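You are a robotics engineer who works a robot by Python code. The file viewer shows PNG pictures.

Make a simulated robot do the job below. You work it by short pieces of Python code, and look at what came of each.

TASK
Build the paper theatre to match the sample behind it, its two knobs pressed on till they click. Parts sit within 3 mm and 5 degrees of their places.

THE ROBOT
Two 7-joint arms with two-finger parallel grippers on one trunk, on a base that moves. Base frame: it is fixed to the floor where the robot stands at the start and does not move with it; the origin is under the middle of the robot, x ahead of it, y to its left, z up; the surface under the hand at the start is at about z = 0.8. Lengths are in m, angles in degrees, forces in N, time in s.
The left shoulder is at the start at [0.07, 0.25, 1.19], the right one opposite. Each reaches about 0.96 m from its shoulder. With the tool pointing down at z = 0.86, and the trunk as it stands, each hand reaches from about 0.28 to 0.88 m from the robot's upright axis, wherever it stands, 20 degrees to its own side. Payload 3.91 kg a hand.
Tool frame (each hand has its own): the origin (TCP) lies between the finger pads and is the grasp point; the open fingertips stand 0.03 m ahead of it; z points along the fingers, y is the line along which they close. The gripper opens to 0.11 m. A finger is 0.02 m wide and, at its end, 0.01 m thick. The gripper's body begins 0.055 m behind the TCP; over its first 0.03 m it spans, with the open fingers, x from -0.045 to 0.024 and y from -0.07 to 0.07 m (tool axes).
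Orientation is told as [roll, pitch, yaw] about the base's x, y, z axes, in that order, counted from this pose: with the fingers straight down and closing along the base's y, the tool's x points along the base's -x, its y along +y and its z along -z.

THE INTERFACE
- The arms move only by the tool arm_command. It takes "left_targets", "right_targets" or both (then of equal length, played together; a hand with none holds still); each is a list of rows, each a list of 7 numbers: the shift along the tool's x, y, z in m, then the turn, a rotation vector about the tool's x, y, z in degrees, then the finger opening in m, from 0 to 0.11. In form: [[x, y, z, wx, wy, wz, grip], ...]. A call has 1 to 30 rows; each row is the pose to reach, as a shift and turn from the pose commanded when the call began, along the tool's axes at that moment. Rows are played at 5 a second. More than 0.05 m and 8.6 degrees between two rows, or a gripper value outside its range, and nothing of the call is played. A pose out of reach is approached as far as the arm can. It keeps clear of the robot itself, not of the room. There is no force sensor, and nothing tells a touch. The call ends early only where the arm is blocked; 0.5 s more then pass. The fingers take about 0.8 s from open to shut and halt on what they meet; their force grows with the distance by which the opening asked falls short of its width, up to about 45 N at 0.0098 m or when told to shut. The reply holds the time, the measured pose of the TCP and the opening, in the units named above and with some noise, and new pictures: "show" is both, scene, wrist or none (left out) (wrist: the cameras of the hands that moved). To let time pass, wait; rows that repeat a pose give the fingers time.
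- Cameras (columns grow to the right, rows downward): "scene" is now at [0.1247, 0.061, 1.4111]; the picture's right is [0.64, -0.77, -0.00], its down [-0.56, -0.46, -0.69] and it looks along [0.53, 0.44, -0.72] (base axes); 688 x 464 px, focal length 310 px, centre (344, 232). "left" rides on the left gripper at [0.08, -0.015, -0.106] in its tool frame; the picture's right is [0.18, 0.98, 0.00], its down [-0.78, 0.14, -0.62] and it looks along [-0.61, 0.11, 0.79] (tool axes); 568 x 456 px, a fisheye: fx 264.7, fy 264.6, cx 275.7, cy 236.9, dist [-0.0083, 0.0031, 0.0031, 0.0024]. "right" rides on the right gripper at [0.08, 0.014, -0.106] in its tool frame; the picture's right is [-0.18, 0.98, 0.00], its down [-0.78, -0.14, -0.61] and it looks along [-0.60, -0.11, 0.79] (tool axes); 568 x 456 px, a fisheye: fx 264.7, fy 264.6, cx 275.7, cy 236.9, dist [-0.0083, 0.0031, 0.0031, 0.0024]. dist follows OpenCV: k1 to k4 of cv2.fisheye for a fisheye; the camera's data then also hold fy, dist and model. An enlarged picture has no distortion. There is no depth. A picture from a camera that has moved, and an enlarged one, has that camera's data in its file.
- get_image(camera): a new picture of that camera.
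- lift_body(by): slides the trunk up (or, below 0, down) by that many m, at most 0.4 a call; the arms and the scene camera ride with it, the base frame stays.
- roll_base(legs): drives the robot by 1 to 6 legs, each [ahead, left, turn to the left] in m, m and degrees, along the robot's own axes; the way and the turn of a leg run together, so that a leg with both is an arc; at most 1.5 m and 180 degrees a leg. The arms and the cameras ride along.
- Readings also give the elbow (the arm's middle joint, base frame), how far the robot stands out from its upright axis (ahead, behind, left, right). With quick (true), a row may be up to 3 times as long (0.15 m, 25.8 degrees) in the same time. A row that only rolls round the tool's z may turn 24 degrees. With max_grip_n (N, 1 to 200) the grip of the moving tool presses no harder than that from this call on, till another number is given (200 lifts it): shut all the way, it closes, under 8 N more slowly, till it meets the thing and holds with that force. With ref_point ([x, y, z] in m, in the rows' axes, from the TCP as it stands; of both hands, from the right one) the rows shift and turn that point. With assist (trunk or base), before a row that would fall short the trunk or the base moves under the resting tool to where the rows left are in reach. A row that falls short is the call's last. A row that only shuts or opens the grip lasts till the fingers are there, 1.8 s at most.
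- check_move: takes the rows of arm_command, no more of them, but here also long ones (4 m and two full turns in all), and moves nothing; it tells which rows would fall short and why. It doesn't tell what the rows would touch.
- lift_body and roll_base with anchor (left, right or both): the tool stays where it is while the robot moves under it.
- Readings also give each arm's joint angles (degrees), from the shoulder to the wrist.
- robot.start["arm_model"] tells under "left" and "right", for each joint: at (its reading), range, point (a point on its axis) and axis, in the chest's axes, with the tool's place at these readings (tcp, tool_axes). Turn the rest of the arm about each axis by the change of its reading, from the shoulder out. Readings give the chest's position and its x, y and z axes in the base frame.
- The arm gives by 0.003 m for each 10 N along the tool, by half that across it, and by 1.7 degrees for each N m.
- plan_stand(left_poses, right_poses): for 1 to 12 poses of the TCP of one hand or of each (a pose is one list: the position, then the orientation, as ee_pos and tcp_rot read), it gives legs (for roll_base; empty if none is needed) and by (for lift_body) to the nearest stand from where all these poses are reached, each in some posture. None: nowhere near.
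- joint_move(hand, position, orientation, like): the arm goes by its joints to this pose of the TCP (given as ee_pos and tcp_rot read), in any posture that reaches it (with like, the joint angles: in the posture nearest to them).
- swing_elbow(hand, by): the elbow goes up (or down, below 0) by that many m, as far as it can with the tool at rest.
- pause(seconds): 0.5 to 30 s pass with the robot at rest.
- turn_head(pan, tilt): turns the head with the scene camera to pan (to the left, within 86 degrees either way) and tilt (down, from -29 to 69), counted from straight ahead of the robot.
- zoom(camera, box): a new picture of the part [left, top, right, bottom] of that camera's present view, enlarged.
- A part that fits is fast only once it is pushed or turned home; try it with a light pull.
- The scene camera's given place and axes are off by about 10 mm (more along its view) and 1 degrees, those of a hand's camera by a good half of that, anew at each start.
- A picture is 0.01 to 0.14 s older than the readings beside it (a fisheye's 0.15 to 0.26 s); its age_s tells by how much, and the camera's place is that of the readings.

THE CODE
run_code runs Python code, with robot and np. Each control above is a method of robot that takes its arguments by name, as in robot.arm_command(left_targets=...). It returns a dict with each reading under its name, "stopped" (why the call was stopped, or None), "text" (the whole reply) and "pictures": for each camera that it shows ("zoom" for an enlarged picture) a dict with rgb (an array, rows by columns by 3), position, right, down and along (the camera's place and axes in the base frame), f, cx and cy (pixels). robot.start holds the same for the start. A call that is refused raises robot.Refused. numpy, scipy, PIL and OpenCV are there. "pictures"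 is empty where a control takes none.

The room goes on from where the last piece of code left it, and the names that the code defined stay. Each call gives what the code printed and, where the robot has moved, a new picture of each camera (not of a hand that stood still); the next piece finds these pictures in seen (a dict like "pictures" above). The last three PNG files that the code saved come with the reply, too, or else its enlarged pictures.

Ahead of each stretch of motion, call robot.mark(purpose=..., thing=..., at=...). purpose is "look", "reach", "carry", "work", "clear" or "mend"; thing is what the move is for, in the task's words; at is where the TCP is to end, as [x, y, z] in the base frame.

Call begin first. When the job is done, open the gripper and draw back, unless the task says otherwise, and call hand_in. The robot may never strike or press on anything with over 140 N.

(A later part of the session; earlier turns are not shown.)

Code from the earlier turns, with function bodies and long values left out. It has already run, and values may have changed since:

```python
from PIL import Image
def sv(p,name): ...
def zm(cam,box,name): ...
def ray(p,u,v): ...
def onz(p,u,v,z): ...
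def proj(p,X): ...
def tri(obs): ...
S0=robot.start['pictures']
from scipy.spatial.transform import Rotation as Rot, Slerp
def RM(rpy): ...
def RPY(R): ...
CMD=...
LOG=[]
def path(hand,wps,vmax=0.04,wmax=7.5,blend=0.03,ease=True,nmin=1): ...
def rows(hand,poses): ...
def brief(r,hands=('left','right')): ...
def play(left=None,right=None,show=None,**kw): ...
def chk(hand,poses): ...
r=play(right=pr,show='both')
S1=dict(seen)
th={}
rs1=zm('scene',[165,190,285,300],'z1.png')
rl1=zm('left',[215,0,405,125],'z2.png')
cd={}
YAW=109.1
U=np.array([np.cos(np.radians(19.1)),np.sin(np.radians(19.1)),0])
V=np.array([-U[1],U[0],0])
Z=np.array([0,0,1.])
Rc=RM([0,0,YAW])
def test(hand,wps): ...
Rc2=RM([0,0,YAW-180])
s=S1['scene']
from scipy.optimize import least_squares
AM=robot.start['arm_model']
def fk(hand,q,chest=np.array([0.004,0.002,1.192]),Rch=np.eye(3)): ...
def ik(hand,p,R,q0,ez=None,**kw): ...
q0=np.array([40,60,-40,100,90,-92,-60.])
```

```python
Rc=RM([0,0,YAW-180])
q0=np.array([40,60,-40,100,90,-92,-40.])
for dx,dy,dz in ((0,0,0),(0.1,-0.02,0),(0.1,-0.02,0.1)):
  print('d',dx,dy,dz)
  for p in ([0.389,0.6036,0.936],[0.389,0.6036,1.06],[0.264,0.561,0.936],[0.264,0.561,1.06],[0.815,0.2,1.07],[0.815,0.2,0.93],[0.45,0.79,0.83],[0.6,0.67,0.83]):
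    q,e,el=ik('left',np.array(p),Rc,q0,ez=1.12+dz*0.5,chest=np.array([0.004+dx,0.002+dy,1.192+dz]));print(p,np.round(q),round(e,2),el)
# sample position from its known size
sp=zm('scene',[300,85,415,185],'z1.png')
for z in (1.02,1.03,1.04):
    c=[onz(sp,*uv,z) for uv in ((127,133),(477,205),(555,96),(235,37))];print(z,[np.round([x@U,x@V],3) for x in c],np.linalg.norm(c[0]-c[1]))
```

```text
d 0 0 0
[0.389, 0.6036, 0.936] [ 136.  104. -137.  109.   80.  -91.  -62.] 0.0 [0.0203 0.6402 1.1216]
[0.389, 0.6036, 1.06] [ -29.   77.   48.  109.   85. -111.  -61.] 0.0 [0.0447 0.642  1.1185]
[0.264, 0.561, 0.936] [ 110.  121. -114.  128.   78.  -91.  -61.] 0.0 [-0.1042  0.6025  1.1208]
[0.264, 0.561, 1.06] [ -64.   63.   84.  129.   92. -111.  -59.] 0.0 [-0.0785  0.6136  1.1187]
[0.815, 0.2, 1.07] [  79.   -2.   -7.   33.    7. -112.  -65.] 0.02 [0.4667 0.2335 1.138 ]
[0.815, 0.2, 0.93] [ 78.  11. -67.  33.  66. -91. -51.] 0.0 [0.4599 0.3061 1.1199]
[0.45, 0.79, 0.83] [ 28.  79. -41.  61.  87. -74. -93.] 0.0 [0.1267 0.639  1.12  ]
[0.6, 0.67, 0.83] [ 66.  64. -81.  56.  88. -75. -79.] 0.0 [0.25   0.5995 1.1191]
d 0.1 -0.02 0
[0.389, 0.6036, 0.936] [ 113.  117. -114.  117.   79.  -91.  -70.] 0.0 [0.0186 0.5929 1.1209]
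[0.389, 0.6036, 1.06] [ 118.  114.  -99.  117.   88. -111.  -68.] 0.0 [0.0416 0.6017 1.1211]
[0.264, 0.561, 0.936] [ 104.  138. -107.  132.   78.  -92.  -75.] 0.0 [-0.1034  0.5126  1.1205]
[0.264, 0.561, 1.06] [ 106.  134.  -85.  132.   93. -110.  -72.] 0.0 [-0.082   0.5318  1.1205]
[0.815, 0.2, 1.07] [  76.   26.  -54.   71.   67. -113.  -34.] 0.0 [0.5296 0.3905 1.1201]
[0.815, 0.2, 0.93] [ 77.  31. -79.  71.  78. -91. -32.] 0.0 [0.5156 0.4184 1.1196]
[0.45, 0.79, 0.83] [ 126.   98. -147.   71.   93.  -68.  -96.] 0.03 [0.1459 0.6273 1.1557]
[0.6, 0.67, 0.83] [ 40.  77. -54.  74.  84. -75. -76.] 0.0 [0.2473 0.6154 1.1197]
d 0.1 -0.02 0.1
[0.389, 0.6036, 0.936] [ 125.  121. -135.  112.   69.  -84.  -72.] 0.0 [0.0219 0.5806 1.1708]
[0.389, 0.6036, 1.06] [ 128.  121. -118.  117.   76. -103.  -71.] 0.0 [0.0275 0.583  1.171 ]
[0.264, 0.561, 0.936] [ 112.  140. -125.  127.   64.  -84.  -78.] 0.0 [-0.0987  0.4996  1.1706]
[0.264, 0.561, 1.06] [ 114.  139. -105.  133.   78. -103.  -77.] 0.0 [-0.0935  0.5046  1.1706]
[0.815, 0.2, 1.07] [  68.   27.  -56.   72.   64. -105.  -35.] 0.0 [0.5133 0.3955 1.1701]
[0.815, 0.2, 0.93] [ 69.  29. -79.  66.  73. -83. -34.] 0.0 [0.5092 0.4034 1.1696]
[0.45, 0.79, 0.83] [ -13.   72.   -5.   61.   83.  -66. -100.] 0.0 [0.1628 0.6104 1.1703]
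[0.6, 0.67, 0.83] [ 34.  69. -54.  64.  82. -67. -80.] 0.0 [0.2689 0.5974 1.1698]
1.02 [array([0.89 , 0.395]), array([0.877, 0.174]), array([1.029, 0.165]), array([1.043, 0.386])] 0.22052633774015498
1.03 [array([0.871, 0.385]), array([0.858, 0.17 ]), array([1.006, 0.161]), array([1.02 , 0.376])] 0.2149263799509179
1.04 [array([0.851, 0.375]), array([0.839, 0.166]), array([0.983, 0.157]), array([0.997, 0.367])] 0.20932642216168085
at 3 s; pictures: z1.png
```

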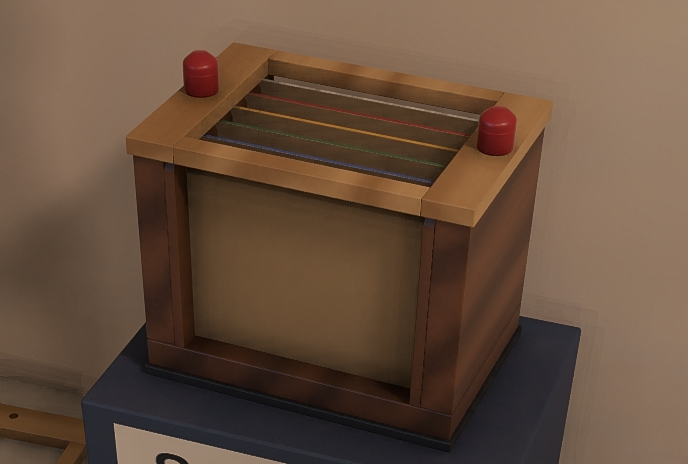

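```python
def uv(X): X=np.array(X);return np.array([X@U,X@V,X[2]])
def xyz(u,v,z): return u*U+v*V+z*Z
s=S0['scene'];l=S0['left'];rr_=S0['right']
print('sample knobR',[ (uv(a),b) for a,b in [tri([(s,391,107),(rr_,507,345)])]])
for z in (1.085,1.095):
    c=[onz(sp,*q,z) for q in ((126,138),(474,209),(552,101),(234,43))];print(z,[np.round([x@U,x@V],3) for x in c],np.linalg.norm(c[0]-c[1]))
def vert(p,base_px,top_px,z0=0.793):
    B=onz(p,*base_px,z0);o,d=ray(p,*top_px);t=((B-o)[:2]@d[:2])/(d[:2]@d[:2]);return uv(B),uv(o+t*d)
print('sheet1',vert(s,(168,244),(169,124)),'sheet2',vert(s,(211,190),(214,82)),'pedestal',vert(s,(386,235),(390,195)),vert(s,(305,213),(302,170)))
for n,q in dict(frameFL=(244,203),frameFR=(281,210),frameBR=(302,176),frameBL=(270,169),knobL=(226,203)).items(): print(n,uv(onz(s,*q,0.80)))
BOX=[((0.725,0.135,0.79),(0.87,0.33,1.115)),((0.72,0.10,0.79),(0.89,0.365,0.96)),((0.48,0.65,0.79),(0.54,1.0,1.10)),((0.71,0.68,0.79),(0.77,1.0,1.10))]
def clear(pts):
    out=9
    for a,b,rad in ((pts[1],pts[3],0.06),(pts[3],pts[5],0.05)):
        for t in np.linspace(0,1,14):
            x=uv(a+(b-a)*t)
            for lo,hi in BOX: out=min(out,np.linalg.norm(np.maximum(0,np.maximum(np.array(lo)-x,x-np.array(hi))))-rad)
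    return out
def sols(p,R,base,n=10):
    dx,dy,hd,dz=base;kw=dict(chest=np.array([0.004+dx,0.002+dy,1.192+dz]),Rch=Rot.from_euler('z',hd,degrees=True).as_matrix());out=[]
    rg=np.array(AM['left']['range']);rg[1,1]=85
    q=np.array([20,50,-20,90,80,-92,-50.])
    for ez in np.arange(1.05,1.45,0.05):
        def f(q):
            a,b,pts=fk('left',q,**kw);return np.r_[(a-p)*1000,np.degrees(Rot.from_matrix(b@R.T).as_rotvec())*5,(pts[3][2]-ez)*500]
        s_=least_squares(f,q,bounds=(rg[:,0]+3,rg[:,1]-3),max_nfev=30)
        if np.linalg.norm(s_.fun)<1:
            q=s_.x;out.append((round(ez,2),int(clear(fk('left',q,**kw)[2])*1000),int(q[0]),int(q[1]),int(q[3])))
    return out
KEY=dict(rackB=([0.389,0.6036,0.936],Rc),rackF=([0.264,0.561,0.936],Rc),rackFup=([0.30,0.45,1.02],Rc),thUp=([0.815,0.2,1.07],Rc),thDn=([0.815,0.2,0.93],Rc),knob=([0.45,0.79,0.83],Rc),frame=([0.56,0.77,0.83],RM([0,0,19])))
for base in ((0.1,-0.04,0,0.15),(0.12,0,10,0.15)):
    print(base)
    for k,(p,R) in KEY.items(): print(' ',k,sols(np.array(p),R,base))
```

```text
sample knobR [(array([0.8404, 0.1613, 1.0932]), [0.2, 0.2])]
1.085 [array([0.76, 0.33]), array([0.751, 0.149]), array([0.875, 0.14 ]), array([0.886, 0.322])] 0.18193121851110405
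1.095 [array([0.741, 0.321]), array([0.732, 0.144]), array([0.853, 0.136]), array([0.863, 0.313])] 0.17639803060018241
sheet1 (array([0.4896, 0.6489, 0.793 ]), array([0.5839, 0.5733, 1.1006])) sheet2 (array([0.7212, 0.6855, 0.793 ]), array([0.7895, 0.6104, 1.1088])) pedestal (array([0.7241, 0.1121, 0.793 ]), array([0.7234, 0.116 , 0.9332])) (array([0.7274, 0.3586, 0.793 ]), array([0.7304, 0.3534, 0.9434]))
frameFL [0.6971 0.5457 0.8   ]
frameFR [0.708  0.4264 0.8   ]
frameBR [0.8811 0.4417 0.8   ]
frameBL [0.8794 0.5612 0.8   ]
knobL [0.6783 0.5965 0.8   ]
(0.1, -0.04, 0, 0.15)
  rackB [(np.float64(1.05), 146, -24, 36, 105), (np.float64(1.1), 146, -32, 44, 105), (np.float64(1.15), 146, -40, 51, 105), (np.float64(1.2), 142, -49, 58, 105), (np.float64(1.25), 141, -59, 64, 105)]
  rackF [(np.float64(1.05), 163, -38, 21, 119), (np.float64(1.1), 163, -47, 28, 119), (np.float64(1.15), 163, -55, 34, 119)]
  rackFup [(np.float64(1.1), 259, -45, 32, 139), (np.float64(1.15), 259, -53, 38, 139), (np.float64(1.2), 259, -61, 43, 139)]
  thUp [(np.float64(1.15), 55, 56, 21, 71), (np.float64(1.2), 68, 64, 28, 71), (np.float64(1.25), 94, 73, 32, 71), (np.float64(1.3), 123, 82, 33, 71), (np.float64(1.35), 151, 91, 31, 71), (np.float64(1.4), 176, 100, 28, 71)]
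  thDn [(np.float64(1.1), 46, 48, 18, 61), (np.float64(1.15), 23, 56, 25, 61), (np.float64(1.2), 27, 65, 28, 61), (np.float64(1.25), 50, 75, 28, 61), (np.float64(1.3), 79, 84, 25, 61), (np.float64(1.35), 112, 93, 18, 61)]
  knob [(np.float64(1.05), 35, 20, 35, 47), (np.float64(1.1), 34, 43, 30, 47), (np.float64(1.15), 34, 54, 33, 47), (np.float64(1.2), 34, 64, 37, 47)]
  frame [(np.float64(1.15), 86, 30, 54, 29), (np.float64(1.2), 86, 44, 61, 29)]
(0.12, 0, 10, 0.15)
  rackB [(np.float64(1.05), 146, -15, 40, 109), (np.float64(1.1), 138, -20, 49, 109), (np.float64(1.15), 128, -24, 58, 109), (np.float64(1.2), 123, -29, 66, 109), (np.float64(1.25), 123, -33, 75, 109)]
  rackF [(np.float64(1.05), 163, -35, 28, 125), (np.float64(1.1), 163, -42, 36, 125), (np.float64(1.15), 163, -49, 44, 125), (np.float64(1.2), 163, -57, 51, 125)]
  rackFup []
  thUp [(np.float64(1.15), 61, 58, 4, 63), (np.float64(1.2), 69, 67, 11, 63), (np.float64(1.25), 94, 75, 14, 63), (np.float64(1.3), 123, 83, 15, 63), (np.float64(1.35), 151, 91, 14, 63), (np.float64(1.4), 177, 99, 10, 63)]
  thDn [(np.float64(1.1), 58, 50, 0, 52), (np.float64(1.15), 27, 59, 8, 52), (np.float64(1.2), 29, 68, 11, 52), (np.float64(1.25), 52, 76, 10, 52), (np.float64(1.3), 81, 85, 6, 52)]
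  knob [(np.float64(1.05), 34, 13, 38, 57), (np.float64(1.1), 34, 10, 50, 57), (np.float64(1.15), 30, 14, 60, 57), (np.float64(1.2), 26, 26, 67, 57), (np.float64(1.25), 30, 51, 70, 57), (np.float64(1.3), 34, 81, 64, 57)]
  frame [(np.float64(1.1), 86, 31, 41, 41), (np.float64(1.15), 86, 38, 51, 41), (np.float64(1.2), 86, 52, 55, 41), (np.float64(1.25), 86, 70, 53, 41)]
at 3 s; pictures: none, as the robot has not moved
```

```python
BOX[2]=((0.48,0.62,0.79),(0.59,1.0,1.11));BOX[3]=((0.71,0.65,0.79),(0.82,1.0,1.11))
KEY['frameR']=(xyz(0.79,0.44,0.83),RM([0,0,19]));KEY['frameOn']=(xyz(0.73,-0.075,0.955),Rc);KEY['pinL']=(xyz(0.79,0.005,0.965),Rc)
for base in ((0.16,-0.07,19,0.15),(0.15,-0.09,19,0.2)):
    print(base)
    for k,(p,R) in KEY.items(): print(' ',k,[(float(a[0]),)+a[1:] for a in sols(np.array(p),R,base)])
```

```text
(0.16, -0.07, 19, 0.15)
  rackB [(1.05, 127, -3, 42, 99), (1.1, 126, -5, 52, 99), (1.15, 119, -6, 61, 99), (1.2, 114, -5, 69, 99), (1.25, 114, 3, 77, 99), (1.35, 122, 105, 80, 99)]
  rackF [(1.05, 133, -25, 35, 115), (1.1, 133, -32, 44, 115), (1.15, 133, -39, 52, 115), (1.2, 133, -47, 59, 115), (1.25, 133, -56, 67, 115)]
  rackFup [(1.1, 256, -27, 47, 135), (1.15, 253, -34, 55, 135), (1.2, 251, -41, 62, 135), (1.25, 250, -51, 69, 135)]
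  thUp [(1.15, 79, 58, 2, 64), (1.2, 82, 67, 9, 64), (1.25, 102, 75, 12, 64), (1.3, 129, 83, 12, 64), (1.35, 156, 91, 11, 64), (1.4, 181, 99, 7, 64)]
  thDn [(1.1, 76, 50, 0, 53), (1.15, 48, 59, 6, 53), (1.2, 46, 68, 8, 53), (1.25, 63, 77, 7, 53), (1.3, 90, 85, 4, 53)]
  knob [(1.1, 7, 35, 38, 33), (1.15, 7, 39, 50, 33), (1.2, 7, 53, 55, 33), (1.25, 7, 72, 50, 33)]
  frame []
  frameR [(1.1, 36, 41, 31, 37), (1.15, 46, 49, 40, 37), (1.2, 46, 62, 42, 37), (1.25, 39, 75, 38, 37)]
  frameOn [(1.05, 99, 40, 7, 83), (1.1, 74, 49, 15, 83), (1.15, 62, 58, 18, 83), (1.2, 62, 67, 19, 83), (1.25, 71, 76, 19, 83), (1.3, 87, 84, 17, 83), (1.35, 107, 92, 12, 83), (1.4, 129, 100, 6, 83)]
  pinL [(1.05, 38, 40, 5, 75), (1.1, 15, 48, 16, 75), (1.15, 11, 57, 22, 75), (1.2, 19, 66, 24, 75), (1.25, 33, 75, 24, 75), (1.3, 47, 84, 23, 75), (1.35, 63, 92, 18, 75), (1.4, 76, 100, 11, 75)]
(0.15, -0.09, 19, 0.2)
  rackB [(1.05, 127, 3, 29, 90), (1.1, 127, 0, 42, 90), (1.15, 127, -2, 52, 90), (1.2, 125, 0, 61, 90), (1.25, 122, 6, 69, 90), (1.3, 123, 25, 76, 90), (1.35, 125, 67, 78, 90)]
  rackF [(1.05, 133, -16, 26, 106), (1.1, 133, -24, 37, 106), (1.15, 133, -30, 46, 106), (1.2, 133, -35, 54, 106), (1.25, 133, -40, 63, 106), (1.3, 133, -47, 72, 106), (1.35, 133, -60, 81, 106)]
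  rackFup [(1.1, 259, -23, 37, 128), (1.15, 259, -28, 47, 128), (1.2, 258, -33, 55, 128), (1.25, 257, -38, 64, 128), (1.3, 256, -46, 72, 128), (1.35, 256, -61, 79, 128)]
  thUp [(1.2, 106, 59, 4, 58), (1.25, 115, 67, 9, 58), (1.3, 136, 75, 11, 58), (1.35, 160, 84, 11, 58), (1.4, 184, 92, 8, 58)]
  thDn [(1.15, 99, 49, -3, 42), (1.2, 76, 59, 3, 42), (1.25, 81, 69, 5, 42), (1.3, 103, 77, 2, 42)]
  knob []
  frame []
  frameR []
  frameOn [(1.1, 106, 40, 9, 76), (1.15, 87, 49, 15, 76), (1.2, 80, 59, 18, 76), (1.25, 84, 68, 19, 76), (1.3, 96, 76, 17, 76), (1.35, 112, 85, 13, 76), (1.4, 132, 92, 7, 76)]
  pinL [(1.1, 46, 39, 6, 68), (1.15, 31, 49, 17, 68), (1.2, 31, 58, 21, 68), (1.25, 38, 67, 23, 68), (1.3, 51, 76, 22, 68), (1.35, 66, 84, 18, 68), (1.4, 78, 93, 12, 68)]
at 3 s; pictures: none, as the robot has not moved
```

```python
robot.mark(purpose='reach',thing='backdrop card of the paper theatre',at=[0.40,0.61,1.08])
r=robot.lift_body(by=0.15,anchor='both');brief(r)
r=robot.roll_base(legs=[[0.149,-0.085,19]],anchor='right');print(r['text'])
```

```text
t 6.2 stopped None
left [0.4482 0.5636 1.0773] [-0.1, 0.2, 0.0] gap 0.11 | err mm [ 0.9  0.3 -0.5] deg [-0.1  0.2  0. ] 
   j [4.3, 89.6, -14.8, 106.8, 86.6, -80.0, 17.1] elbow [0.0911, 0.6504, 1.336]
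right [ 0.6877 -0.0614  1.1411] [-0.2, -19.9, 68.1] gap 0.1099 | err mm [-2.3 -1.4  1.1] deg [-0.16 -0.14  0.03] 
   j [78.1, 26.4, -74.6, 83.3, 82.6, -78.9, -13.6] elbow [0.4295, -0.4103, 1.2717]
base [-0.0011, 0.0042, -0.1] chest [0.005, 0.0018, 1.3405]
time: 10.3
left_ee_pos: [0.3981, 0.6202, 1.0777]
left_tcp_rot: [-0.1, 0.1, 19.4]
left_finger_gap: 0.11
left_joint angles: [4.0, 89.7, -14.6, 106.7, 86.7, -79.9, 17.0]
left_elbow: [0.0336, 0.5843, 1.337]
right_ee_pos: [0.6899, -0.0581, 1.1413]
right_tcp_rot: [-0.2, -19.7, 68.4]
right_finger_gap: 0.1099
right_joint angles: [72.1, 53.9, -72.6, 126.6, 75.6, -80.0, 21.6]
right_elbow: [0.6429, -0.4885, 1.2697]
trunk travel left (down, up): [-0.776, 0.164]
robot x, y, heading: [0.1641, -0.0595, 19.1]
stands out: [0.559, 0.29, 0.716, 0.637]
chest position: [0.1665, -0.0569, 1.3402]
chest axes: [[0.9435, 0.3313, -0.0028], [-0.3313, 0.9435, -0.0008], [0.0024, 0.0017, 1.0]]
head pan, tilt: [39.5, 45.9]
at 10 s; pictures: scene, right, left
```

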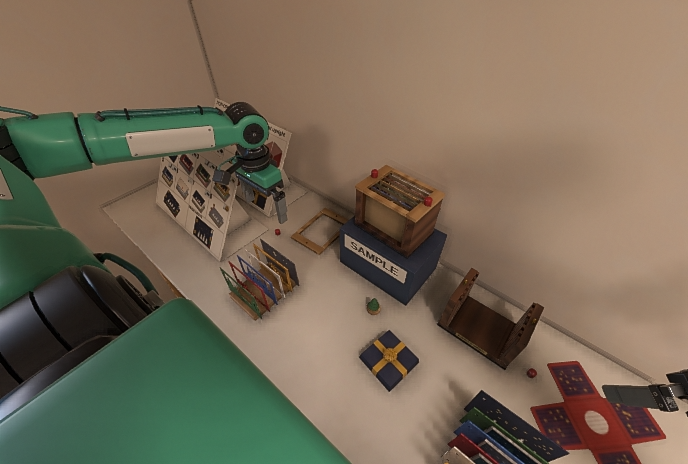

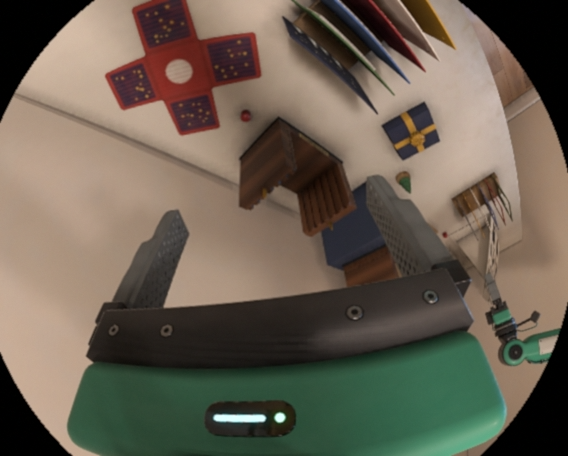

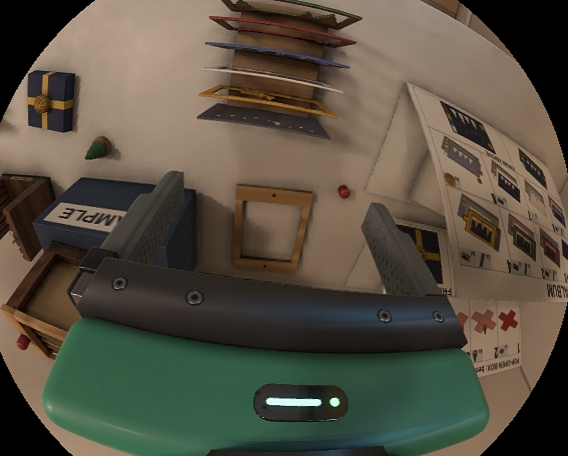

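```python
S2=dict(seen)
def sync(r):
    for h in ('left','right'):
        CMD[h][0]=np.array(r[h+'_ee_pos']);CMD[h][1]=RM(r[h+'_tcp_rot'])
sync(r)
sp2=zm('scene',[345,160,460,240],'z1.png')
ts2=zm('scene',[420,262,565,372],'z2.png')
rl2=zm('left',[185,0,375,150],'z3.png')
```

```text
at 10 s; pictures: z1.png, z2.png, z3.png
```

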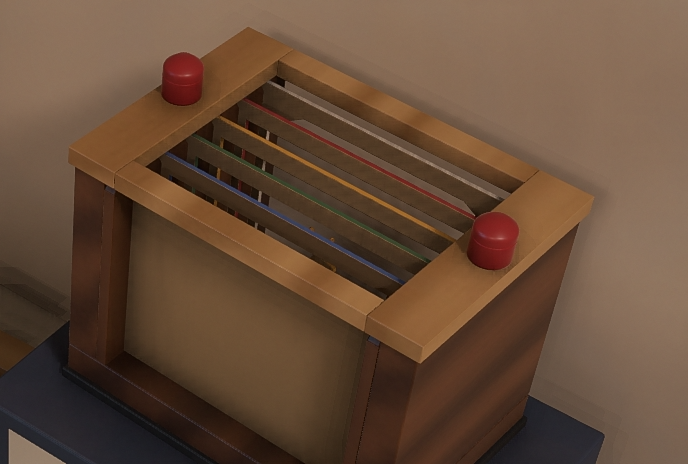

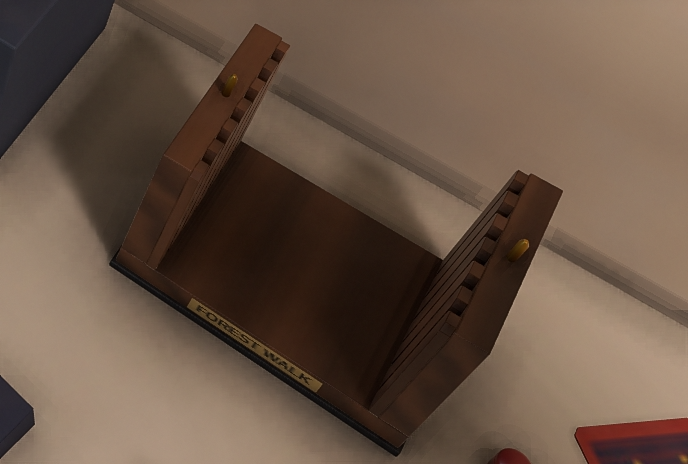

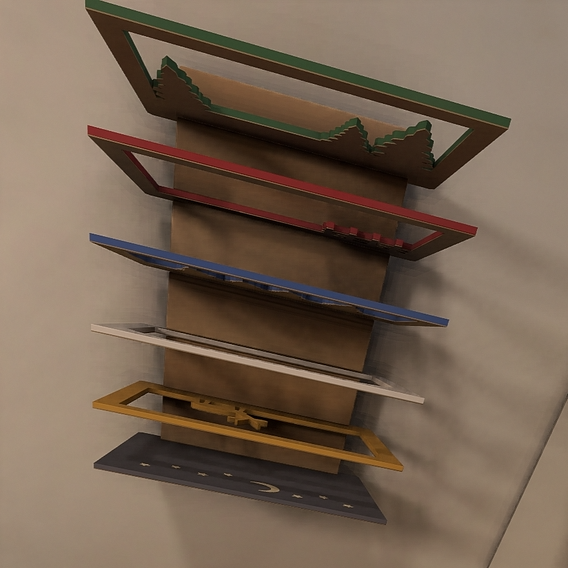

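```python
pts2=dict(green=((510,123),(86,3)),red=((477,231),(88,130)),blue=((448,323),(89,237)),white=((424,400),(91,327)),yellow=((403,468),(93,404)),dark=((386,521),(94,466)))
for n,(a,b) in pts2.items():
    A=onz(rl2,*a,0.92);B=onz(rl2,*b,0.92);d=A-B
    print(n,uv(A),uv(B),np.linalg.norm(d).round(4),np.degrees(np.arctan2(d[1],d[0])).round(2),'mid',uv((A+B)/2), 'old',uv((cd[n][0]+cd[n][1])/2) if n in cd else '')
for n,a in dict(FLt=(163,155),BLt=(256,23),FRt=(489,356),BRt=(563,192),pinL=(234,74),pinR=(525,240)).items():
    print(n,uv(onz(ts2,*a,th[n][0][2])),uv(th[n][0]))
wp=[([0.389,0.6036,0.975],Rc,0.018),([0.389,0.6036,0.936],Rc,0.018),([0.389,0.6036,1.0],Rc,0.0),(xyz(0.58,0.2,1.06),Rc,0),(xyz(0.65,-0.03,1.07),Rc,0),(xyz(0.835,-0.078,1.07),Rc,0),(xyz(0.835,-0.078,0.936),Rc,0)]
pp=path('left',wp,vmax=0.045,ease=False);print(len(pp));chk('left',pp[::2])
```

```text
green [0.4329 0.5096 0.92  ] [0.4337 0.3711 0.92  ] 0.1384 109.43 mid [0.4333 0.4404 0.92  ] old 
red [0.4596 0.5098 0.92  ] [0.4602 0.3711 0.92  ] 0.1387 109.35 mid [0.4599 0.4405 0.92  ] old [0.4603 0.4436 0.9192]
blue [0.4866 0.5097 0.92  ] [0.4871 0.3709 0.92  ] 0.1388 109.3 mid [0.4868 0.4403 0.92  ] old [0.4873 0.4434 0.9192]
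white [0.5129 0.5097 0.92  ] [0.5137 0.3711 0.92  ] 0.1386 109.4 mid [0.5133 0.4404 0.92  ] old [0.5143 0.4434 0.9194]
yellow [0.5397 0.5097 0.92  ] [0.5402 0.3714 0.92  ] 0.1384 109.27 mid [0.54   0.4406 0.92  ] old [0.5411 0.4435 0.9199]
dark [0.5635 0.5095 0.92  ] [0.5647 0.3714 0.92  ] 0.1381 109.57 mid [0.5641 0.4405 0.92  ] old [0.5652 0.443  0.9201]
FLt [0.724  0.0112 0.9218] [0.7295 0.0137 0.9218]
BLt [0.8446 0.0098 0.9231] [0.8511 0.0131 0.9231]
FRt [ 0.7207 -0.1672  0.9233] [ 0.7301 -0.1651  0.9233]
BRt [ 0.8404 -0.1683  0.9247] [ 0.8498 -0.1663  0.9247]
pinL [0.784  0.0023 0.9426] [0.7903 0.0045 0.9426]
pinR [ 0.7818 -0.158   0.9428] [ 0.7904 -0.1566  0.9428]
33
every row is in reach
at 10 s; pictures: scene
```

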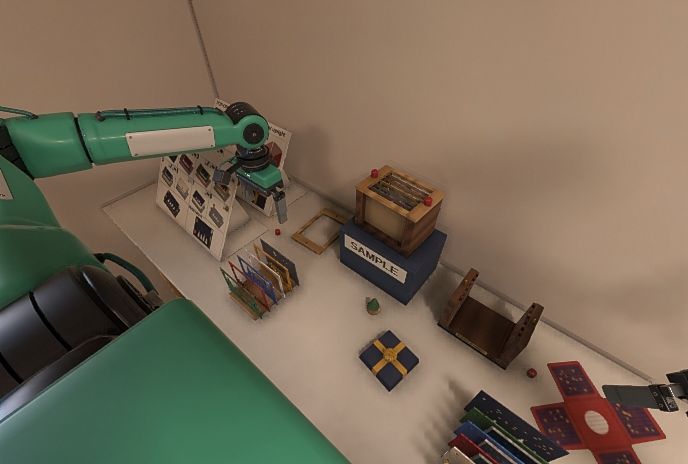

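```python
X,e=tri([(S0['scene'],169,124),(S2['left'],450,300)]);print('sheet1 top corner',uv(X),e)
LP2=(np.array(r['left_ee_pos']),RM(r['left_tcp_rot']))
fA=zm('left',[120,150,215,245],'z1.png')
fB=zm('left',[335,180,430,275],'z2.png')
fr2=zm('left',[220,160,365,290],'z3.png')
```

```text
sheet1 top corner [0.6112 0.6013 1.0815] [4.3, 4.3]
at 10 s; pictures: z1.png, z2.png, z3.png
```

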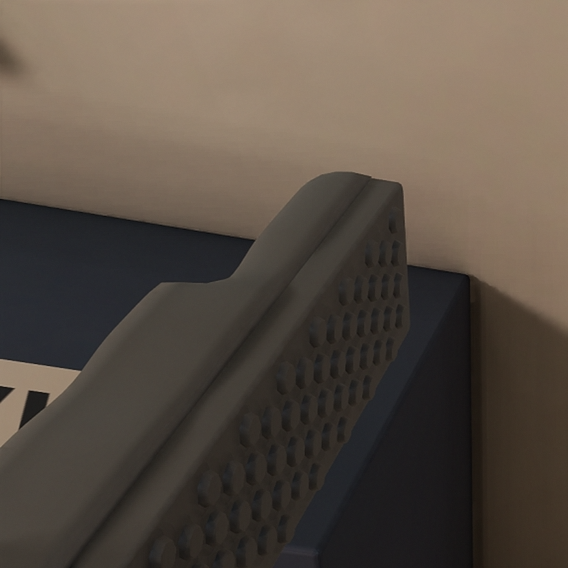

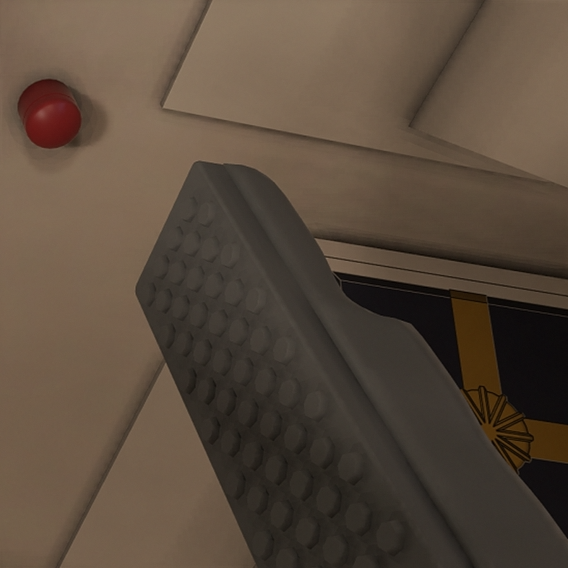

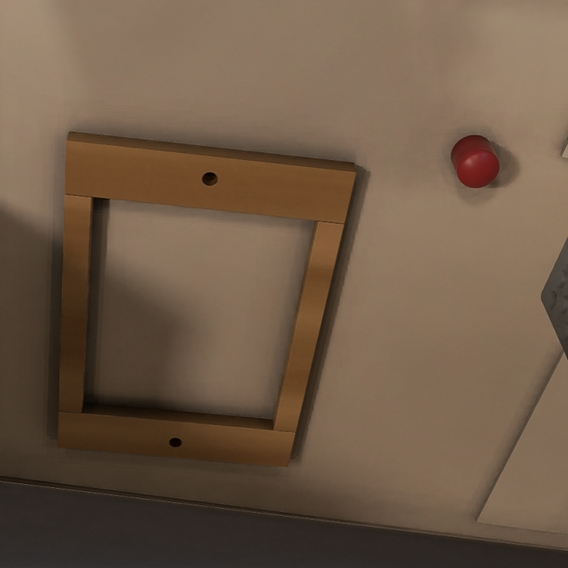

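```python
def totool(p,pose):
    q=dict(p);P,R=pose
    q['position']=R.T@(np.array(p['position'])-P)
    for k in ('right','down','along'): q[k]=R.T@np.array(p[k])
    return q
def onplane(p,u,v,n,c):
    o,d=ray(p,u,v);n=np.array(n,float);return o+d*(c-o@n)/(d@n)
ta,tb=totool(fA,LP2),totool(fB,LP2)
print(ta['position'],ta['right'],ta['down'],ta['along'])
print([onplane(ta,*q,[0,1,0],-0.055) for q in ((403,184),(410,328))],[onplane(tb,*q,[0,1,0],0.055) for q in ((195,161),(135,291))])
Rc=RM([0,0,-70.7])
tg=xyz(0.5643,0.4415,0.972)
robot.mark(purpose='reach',thing='backdrop card of the paper theatre',at=list(xyz(0.5643,0.4415,0.936)))
pp=path('left',[(tg,Rc,0.018)],wmax=8.2);print(len(pp))
r=play(left=pp,show='both')
```

```text
[ 0.0806 -0.015  -0.1055] [ 0.1778  0.9841 -0.    ] [-0.7766  0.1404 -0.6142] [-0.6043  0.1092  0.7892]
[array([ 0.0161, -0.055 ,  0.0252]), array([-0.0028, -0.055 ,  0.0252])] [array([0.016 , 0.055 , 0.0261]), array([-0.003 ,  0.055 ,  0.0257])]
13
t 14.3 stopped None
left [0.3871 0.6013 0.9716] [-0.4, 0.0, -70.8] gap 0.0181 | err mm [-1.7 -0.5 -0.4] deg [-0.13  0.38 -0.1 ] 
   j [1.3, 82.2, -22.0, 105.6, 76.4, -72.6, -70.9] elbow [0.035, 0.5813, 1.2787]
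base [0.164, -0.0595, 19.1] chest [0.1664, -0.0568, 1.3403]
at 14 s; pictures: scene, left
```

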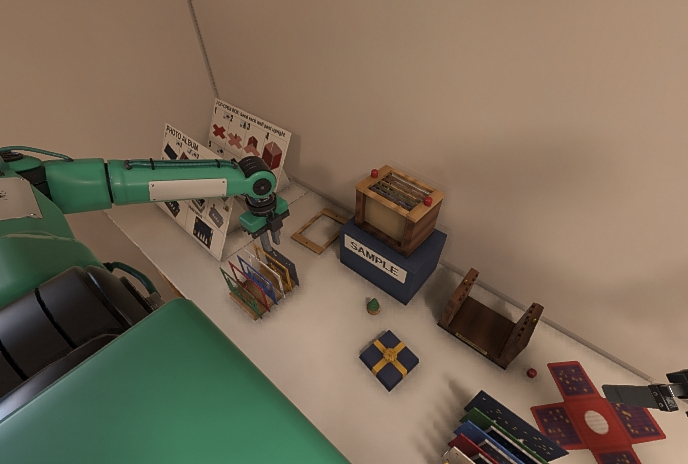

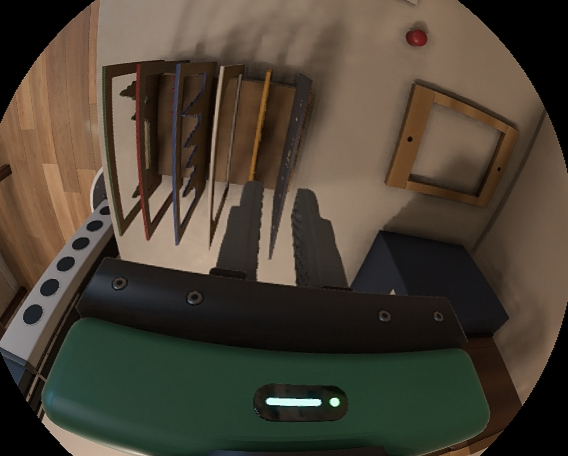

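```python
LP3=(np.array(r['left_ee_pos']),RM(r['left_tcp_rot']));S3=dict(seen)
rl3=zm('left',[95,45,325,275],'z1.png')
fr3=zm('left',[370,15,540,215],'z2.png')
fC=zm('left',[230,170,325,265],'z3.png')
```

```text
at 14 s; pictures: z1.png, z2.png, z3.png
```

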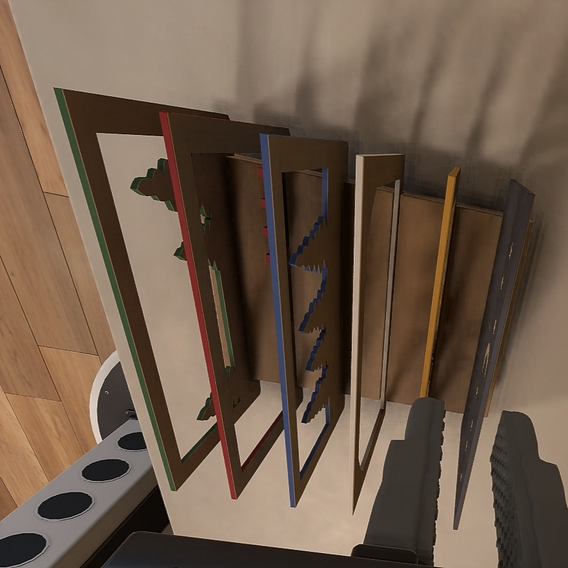

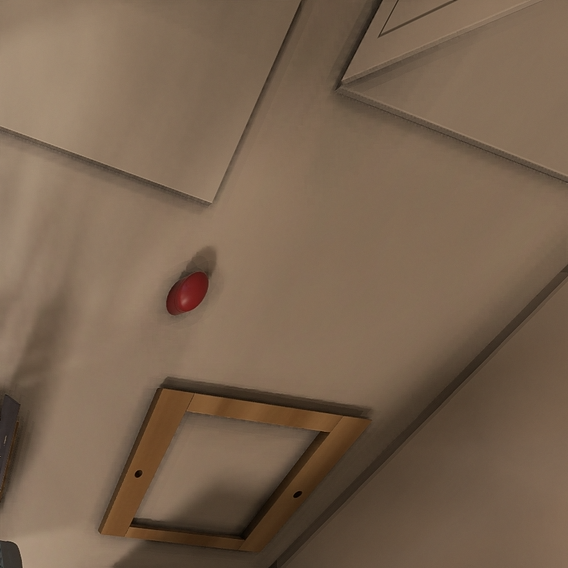

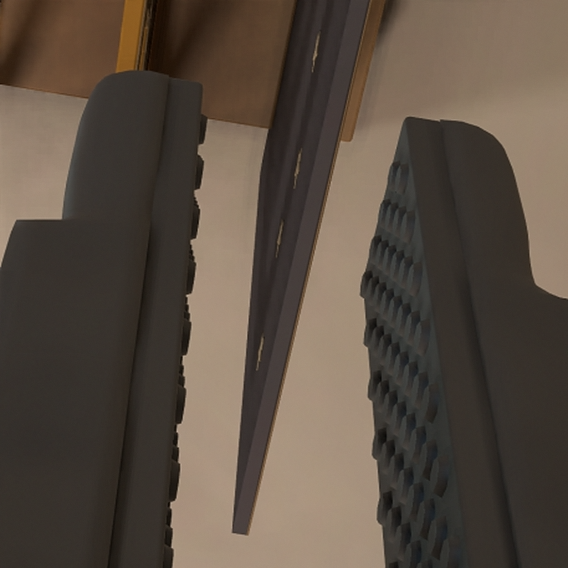

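```python
# nominal camera frames in tool axes; the error is modelled in the camera's own axes
def corr(p,e):
    B=np.array([p['right'],p['down'],p['along']],float).T
    u_,_,vt=np.linalg.svd(B);B=u_@vt
    B2=B@Rot.from_rotvec(np.radians(e[3:6])).as_matrix()
    q=dict(p);q['position']=np.array(p['position'])+B@(np.array(e[:3])/1000);q['right'],q['down'],q['along']=B2.T
    return q
OBS=[]
def ob(cam,p,name,u,v,s=1.0): OBS.append((cam,p,name,u,v,s))
for n,(L_,R_) in dict(red=((499,32),(63,138)),blue=((480,161),(83,250)),white=((465,270),(100,344)),yellow=((453,360),(115,423)),dark=((442,430),(127,486))).items():
    ob('left',rl1,n+'L',*L_);ob('left',rl1,n+'R',*R_)
for n,(L_,R_) in pts2.items(): ob('left',rl2,n+'L',*L_);ob('left',rl2,n+'R',*R_)
for n,(L_,R_) in dict(green=((59,89),(174,490)),red=((164,113),(234,498)),blue=((264,134),(293,506)),white=((360,155),(353,514))).items():
    ob('left',rl3,n+'L',*L_);ob('left',rl3,n+'R',*R_)
ob('left',rl3,'yellowL',452,176,1.5);ob('left',rl3,'darkL',514,180,1.5);ob('left',fC,'darkR',241,533,2)
for n,(a2,a3) in dict(h1=((209.5,179),(138,474)),h2=((175,442),(297,494)),fFR=((67,139),(101,533)),fFL=((356,171),(162,390)),fBL=((289,466),(369,421)),fBR=((58,447),(254,551))).items():
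    ob('left',fr2,n,*a2);ob('left',fr3,n,*a3)
tc=totool(fC,LP3)
FING=[(ta,(403,184),(0.0095,-0.056,0.03)),(ta,(410,328),(-0.0095,-0.056,0.03)),(tb,(195,161),(0.0095,0.056,0.03)),(tb,(135,291),(-0.0095,0.056,0.03)),(tc,(203,84),(0.0095,-0.01,0.03)),(tc,(406,117),(0.0095,0.01,0.03))]
def ba(cams=('left',),fing=0.0,verbose=True):
    names=sorted({o[2] for o in OBS if o[0] in cams});O=[o for o in OBS if o[0] in cams]
    names=[n for n in names if sum(o[2]==n for o in O)>1];O=[o for o in O if o[2] in names]
    X0=np.array([tri([(o[1],o[3],o[4]) for o in O if o[2]==n])[0] for n in names])
    views=sorted({tuple(np.round(o[1]['position'],4)) for o in O});nc=len(cams);nv=len(views)
    def f(x):
        E={c:x[6*i:6*i+6] for i,c in enumerate(cams)};W=x[6*nc:6*nc+6*nv].reshape(-1,6);X=x[6*nc+6*nv:].reshape(-1,3)/1000;res=[];cache={}
        for c,p,n,u,v,s in O:
            if id(p) not in cache: cache[id(p)]=corr(corr(p,W[views.index(tuple(np.round(p['position'],4)))]),E[c])
            res+=list((proj(cache[id(p)],X[names.index(n)])[0]-[u,v])/s)
        for c in cams: res+=list(E[c]/(np.array([6,6,10,.8,.8,.8]) if c=='scene' else np.array([4,4,5,.5,.5,.5])))
        res+=list((W/np.array([.4,.4,.4,.06,.06,.06])).ravel())
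        if fing:
            for p,q,T in FING: res+=list((proj(corr(p,E['left']),T)[0]-q)*fing)
        return np.array(res)
    s_=least_squares(f,np.r_[np.zeros(6*nc+6*nv),X0.ravel()*1000],loss='soft_l1',f_scale=2)
    x=s_.x;E={c:x[6*i:6*i+6] for i,c in enumerate(cams)};X=dict(zip(names,x[6*nc+6*nv:].reshape(-1,3)/1000))
    sd=np.sqrt(np.diag(np.linalg.inv(s_.jac.T@s_.jac)))
    if verbose:
        for i,c in enumerate(cams): print(c,E[c].round(2),'sd',sd[6*i:6*i+6].round(2))
        print('rms',np.sqrt(np.mean(s_.fun[:2*len(O)]**2)).round(2),'fing res',(s_.fun[-12:]/fing).round(1) if fing else '')
    return E,X
for fg in (0,0.25):
    E,X=ba(fing=fg)
    for n in ('green','red','blue','white','yellow','dark'): print(n,uv((X[n+'L']+X[n+'R'])/2),np.linalg.norm(X[n+'L']-X[n+'R']).round(4),uv(X[n+'L']-X[n+'R']))
    for n in ('h1','h2','fFR','fFL','fBL','fBR'): print(n,uv(X[n]))
    print([onplane(corr(p,E['left']),*q,[0,1,0],T[1]) for p,q,T in FING[:4]])
```

```text
left [-1.68  2.64  3.26  0.17  0.19 -0.51] sd [0.99 3.12 3.98 0.2  0.3  0.34]
rms 1.41 fing res 
green [0.4366 0.4382 0.9162] 0.1397 [-0.002   0.1397 -0.0007]
red [0.4636 0.4384 0.9162] 0.1397 [-0.0015  0.1397 -0.0003]
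blue [0.4905 0.4386 0.9158] 0.1402 [-0.0016  0.1401 -0.0006]
white [0.5177 0.4388 0.9152] 0.1405 [-0.0018  0.1405 -0.0002]
yellow [0.5445 0.4393 0.9161] 0.1399 [-0.0014  0.1399 -0.0002]
dark [0.5692 0.441  0.9129] 0.1425 [-0.0012  0.1422 -0.0085]
h1 [0.7033 0.4749 0.8116]
h2 [0.8604 0.4866 0.8111]
fFR [0.6986 0.4128 0.8074]
fFL [0.6861 0.5346 0.8146]
fBL [0.8588 0.5472 0.8177]
fBR [0.8761 0.4259 0.8096]
[array([ 0.0114, -0.056 ,  0.0269]), array([-0.008 , -0.056 ,  0.0275]), array([0.011 , 0.056 , 0.0308]), array([-0.0082,  0.056 ,  0.0301])]
left [-1.32  2.45  4.31  0.2   0.08 -0.38] sd [0.68 0.59 0.68 0.16 0.25 0.22]
rms 1.42 fing res [  4.1   5.5   2.6   2.7  -0.3  13.6  -0.9   8.9  -2.7 -16.3  -0.6 -14.1]
green [0.4372 0.4385 0.9159] 0.1394 [-0.0015  0.1394 -0.0005]
red [0.4641 0.4386 0.9159] 0.1393 [-0.001   0.1393 -0.0001]
blue [0.491  0.4388 0.9155] 0.1398 [-0.0012  0.1398 -0.0003]
white [0.5181 0.4389 0.9149] 0.1401 [-0.0014  0.1401  0.0001]
yellow [0.5448 0.4393 0.9158] 0.1395 [-0.001   0.1395  0.0001]
dark [0.5694 0.4409 0.9126] 0.1421 [-0.0008  0.1418 -0.0083]
h1 [0.7033 0.4743 0.8112]
h2 [0.8603 0.4856 0.8106]
fFR [0.6985 0.4124 0.807 ]
fFL [0.6864 0.534  0.8142]
fBL [0.8588 0.5461 0.8172]
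fBR [0.8759 0.4249 0.8091]
[array([ 0.0108, -0.056 ,  0.0286]), array([-0.0085, -0.056 ,  0.029 ]), array([0.0106, 0.056 , 0.0314]), array([-0.0086,  0.056 ,  0.0308])]
at 14 s; pictures: none, as the robot has not moved
```

```python
OBS[:]=[o for o in OBS if not (o[1] is rl3 and o[2]=='darkL')];ob('left',rl3,'darkL',531,196,1.5)
E,X=ba(fing=0.2)
for n in ('green','red','blue','white','yellow','dark'): print(n,uv((X[n+'L']+X[n+'R'])/2),np.linalg.norm(X[n+'L']-X[n+'R']).round(4),uv(X[n+'L']-X[n+'R']))
for n in ('h1','h2','fFR','fFL','fBL','fBR'): print(n,uv(X[n]))
EL=E['left']
P,R=LP3
for n in ('darkL','darkR'): print(n,R.T@(X[n]-P))
print(uv(P))
```

```text
left [-1.74  2.23  4.24  0.13  0.2  -0.35] sd [0.71 0.62 0.8  0.16 0.26 0.24]
rms 0.59 fing res [  4.6   6.1   3.    3.2  -0.3  13.8  -1.    8.9  -1.7 -15.7   0.2 -13.6]
green [0.4375 0.4386 0.9161] 0.1391 [-0.0015  0.1391 -0.0003]
red [0.4643 0.4387 0.9163] 0.1391 [-0.001   0.1391  0.0003]
blue [0.4912 0.4389 0.9159] 0.1395 [-0.0012  0.1395  0.0002]
white [0.5182 0.439  0.9153] 0.1399 [-0.0015  0.1399  0.0006]
yellow [0.5449 0.4394 0.9164] 0.1393 [-0.0011  0.1393  0.0002]
dark [0.569  0.4395 0.9169] 0.1385 [-0.0016  0.1385 -0.0001]
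h1 [0.7031 0.4746 0.8122]
h2 [0.8603 0.486  0.8112]
fFR [0.6983 0.4128 0.808 ]
fFL [0.6861 0.534  0.8155]
fBL [0.8594 0.5466 0.8173]
fBR [0.8756 0.4254 0.8099]
darkL [0.0672 0.0062 0.0547]
darkR [-0.0713  0.0076  0.0546]
[0.5625 0.4415 0.9716]
at 14 s; pictures: none, as the robot has not moved
```

```python
CT={'left':(np.array([0.0803,-0.015,-0.1056]),np.array([ta['right'],ta['down'],ta['along']]).T)}
c3=corr(rl3,EL)
for n,q in dict(white=(405,155),blue=(347,140),dark=(513,180),yellow=(459,167)).items():
    print(n,'bottom',uv(onplane(c3,*q,V,X[n+'L']@V)),'top',uv(X[n+'L']))
def resync(r,h='left'):
    CMD[h][0]=np.array(r[h+'_ee_pos']);CMD[h][1]=RM(r[h+'_tcp_rot'])
resync(r)
Rc=RM([0,0,-70.5])
g=xyz(0.569,0.4395,0.932)
robot.mark(purpose='reach',thing='backdrop card of the paper theatre',at=list(g))
pp=path('left',[(g+Z*0.025,Rc,0.018),(g,Rc,0.018)],vmax=0.015,blend=0.008)
pp+=[(g,Rc,0.0)]
r=play(left=pp,show='both',max_grip_n=20)
g1=zm('left',[235,40,345,270],'z1.png')
```

```text
white bottom [0.5206 0.509  0.8292] top [0.5174 0.509  0.9156]
blue bottom [0.4881 0.5086 0.7969] top [0.4905 0.5086 0.916 ]
dark bottom [0.5715 0.5088 0.816 ] top [0.5683 0.5088 0.9169]
yellow bottom [0.545  0.5091 0.8242] top [0.5443 0.5091 0.9165]
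t 16.6 stopped None
left [0.3957 0.6016 0.9324] [0.8, -0.1, -70.6] gap 0.0014 | err mm [1.8 0.1 0.4] deg [ 0.17 -0.79 -0.1 ] 
   j [2.4, 76.7, -23.9, 102.3, 71.3, -71.7, -71.5] elbow [0.0395, 0.5767, 1.242]
base [0.164, -0.0595, 19.1] chest [0.1667, -0.0568, 1.3403]
at 17 s; pictures: scene, left, z1.png
```

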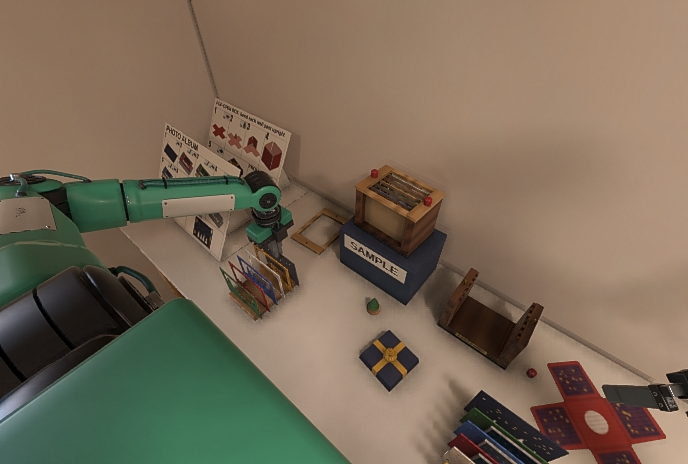

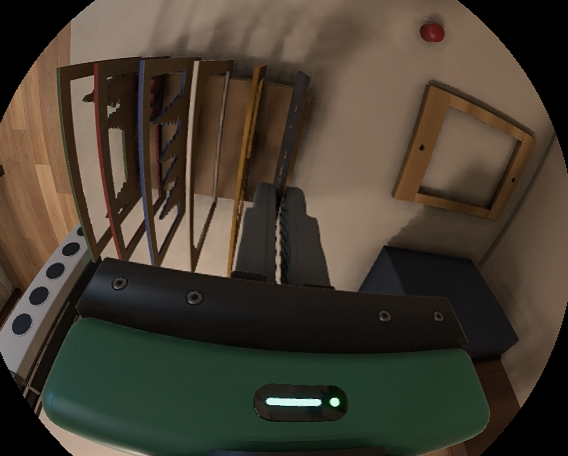

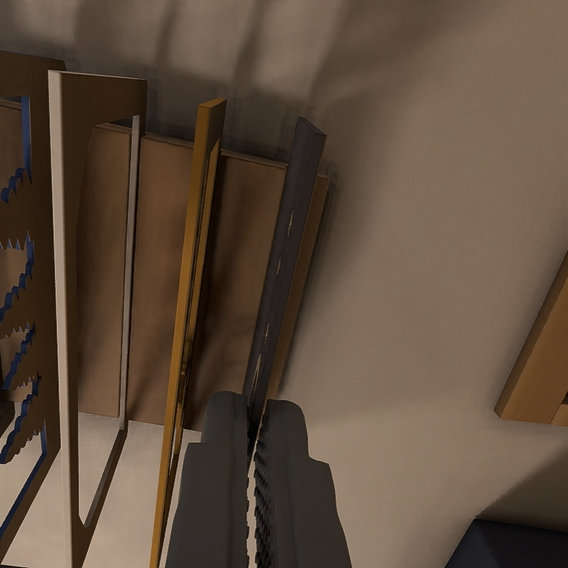

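```python
Rc=RM([0,0,-70.5])
robot.mark(purpose='carry',thing='backdrop card of the paper theatre',at=list(xyz(0.833,-0.078,0.932)))
pp=path('left',[(g+Z*0.06,Rc,0),(xyz(0.575,0.30,1.06),Rc,0),(xyz(0.61,0.13,1.08),Rc,0),(xyz(0.71,-0.078,1.08),Rc,0),(xyz(0.833,-0.078,1.068),Rc,0)],vmax=0.042,blend=0.06)
print(len(pp));chk('left',pp)
r=play(left=pp,show='both')
```

```text
20
every row is in reach
t 21.8 stopped None
left [0.8136 0.1985 1.0713] [0.5, 0.2, -70.4] gap 0.0001 | err mm [ 0.9 -0.4  3.3] deg [ 0.36 -0.4   0.1 ] 
   j [73.6, 11.3, -73.0, 67.0, 69.3, -95.5, -37.6] elbow [0.4869, 0.3826, 1.235]
base [0.164, -0.0595, 19.1] chest [0.1694, -0.0587, 1.3402]
at 22 s; pictures: scene, left
```

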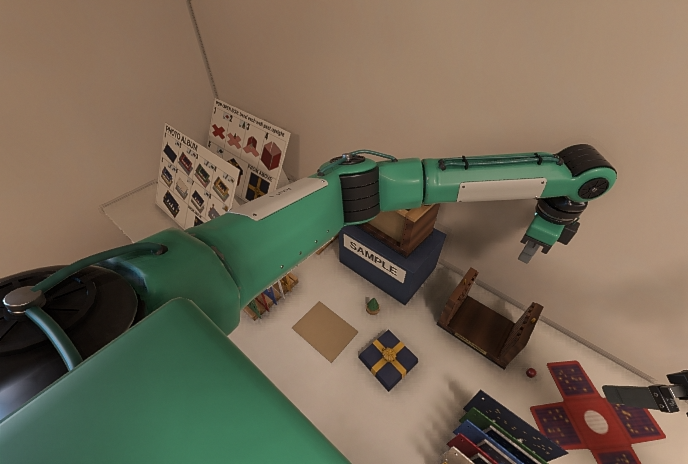

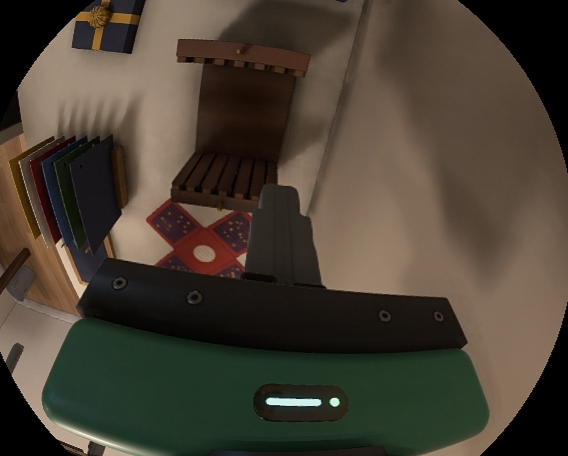

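```python
S4=dict(seen);LP4=(np.array(r['left_ee_pos']),RM(r['left_tcp_rot']))
rg_=LOG[-2];LPg=(np.array(rg_['left_ee_pos']),RM(rg_['left_tcp_rot']))
tg1=totool(corr(g1,EL),LPg)
print('top corner in tool',onplane(tg1,322,135,[0,1,0],0.0014),onplane(tg1,322,135,[1,0,0],0.07),'bottom',onplane(tg1,299,117,[0,1,0],-0.0014))
print('fingertips',onplane(tg1,228,391,[1,0,0],0.0095))
cs4=zm('scene',[275,280,425,395],'z1.png')
tl4=zm('left',[160,25,330,225],'z2.png')
cr4=zm('right',[385,120,530,265],'z3.png')
```

```text
top corner in tool [0.0704 0.0014 0.0336] [0.07   0.003  0.0467] bottom [ 0.0721 -0.0014  0.0676]
fingertips [ 0.0095 -0.0089  0.0286]
at 22 s; pictures: z1.png, z2.png, z3.png
```

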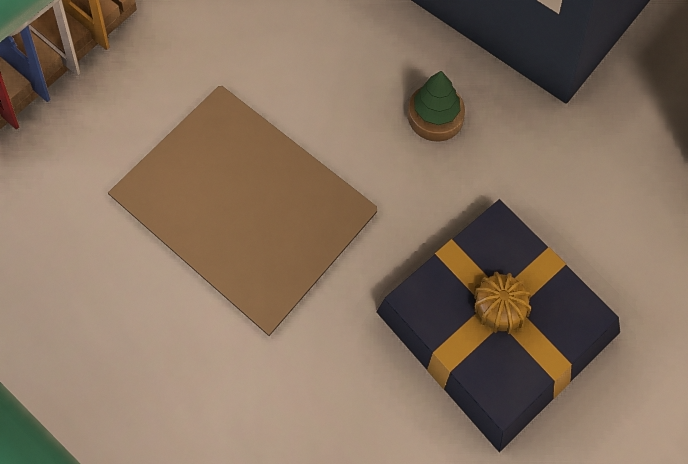

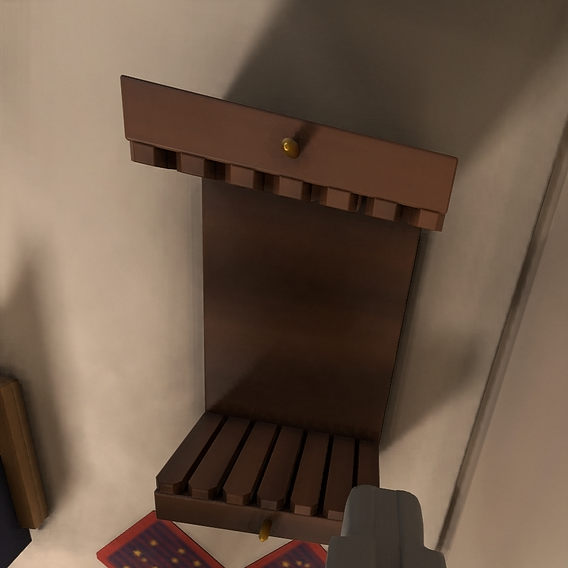

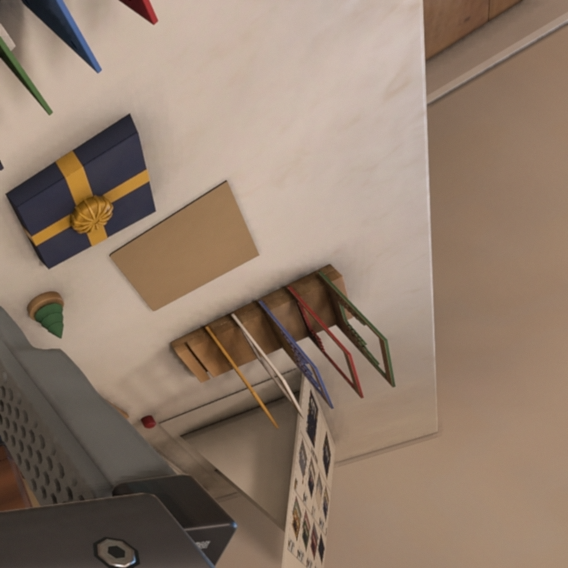

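```python
def crop(p,box,k,name,gain=1.0,marks=None):
    im=Image.fromarray(np.clip(p['rgb'].astype(float)*gain,0,255).astype(np.uint8)).crop(box).resize(((box[2]-box[0])*k,(box[3]-box[1])*k),Image.BICUBIC)
    if marks is not None:
        from PIL import ImageDraw
        d=ImageDraw.Draw(im)
        for u,v in marks:
            x=(u+0.5-box[0])*k;y=(v+0.5-box[1])*k;d.line([x-5,y,x+5,y],fill=(0,255,0));d.line([x,y-5,x,y+5],fill=(0,255,0))
    im.save(name)
mk=proj(tg1,[[0.0095,0,z] for z in (0.03,0.025,0.02,0.015,0.01)])
print(mk)
crop(g1,(190,350,340,520),5,'z1.png',2.2,mk)
for n,q in dict(green=None,white=(55,71),yellow=(204,107)).items():
    if q: print(n,uv(onplane(corr(g1,EL),*q,U,X[n+'L']@U)),uv(X[n+'L']))
cc=[]
for a,b in (((220,85),(154,310)),((378,209),(110,254)),((269,333),(227,181)),((108,192),(258,254))):
    x,e=tri([(cs4,*a),(cr4,*b)]);cc.append(x);print(uv(x),e,uv(onz(cs4,*a,0.795)))
cc=[onz(cs4,*a,0.795) for a in ((220,85),(378,209),(269,333),(108,192))]
print([np.linalg.norm(cc[i]-cc[(i+1)%4]).round(4) for i in range(4)])
crop(cs4,(90,70,390,350),3,'z2.png',1.5)
```

```text
[[259.4558 394.2005]
 [259.8018 402.5028]
 [260.1675 411.2761]
 [260.5545 420.5619]
 [260.9648 430.4062]]
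white [0.5174 0.5094 0.9037] [0.5174 0.509  0.9156]
yellow [0.5443 0.5078 0.8511] [0.5443 0.5091 0.9165]
[0.5765 0.304  0.7902] [0.0, 0.0] [0.5746 0.3018 0.795 ]
[0.5754 0.1616 0.7905] [1.1, 1.1] [0.5725 0.1599 0.795 ]
[0.4696 0.1637 0.7898] [0.7, 0.7] [0.4676 0.1619 0.795 ]
[0.4708 0.3072 0.7875] [0.0, 0.0] [0.4688 0.3037 0.795 ]
[np.float64(0.1419), np.float64(0.1049), np.float64(0.1418), np.float64(0.1058)]
at 22 s; pictures: z1.png, z2.png
```

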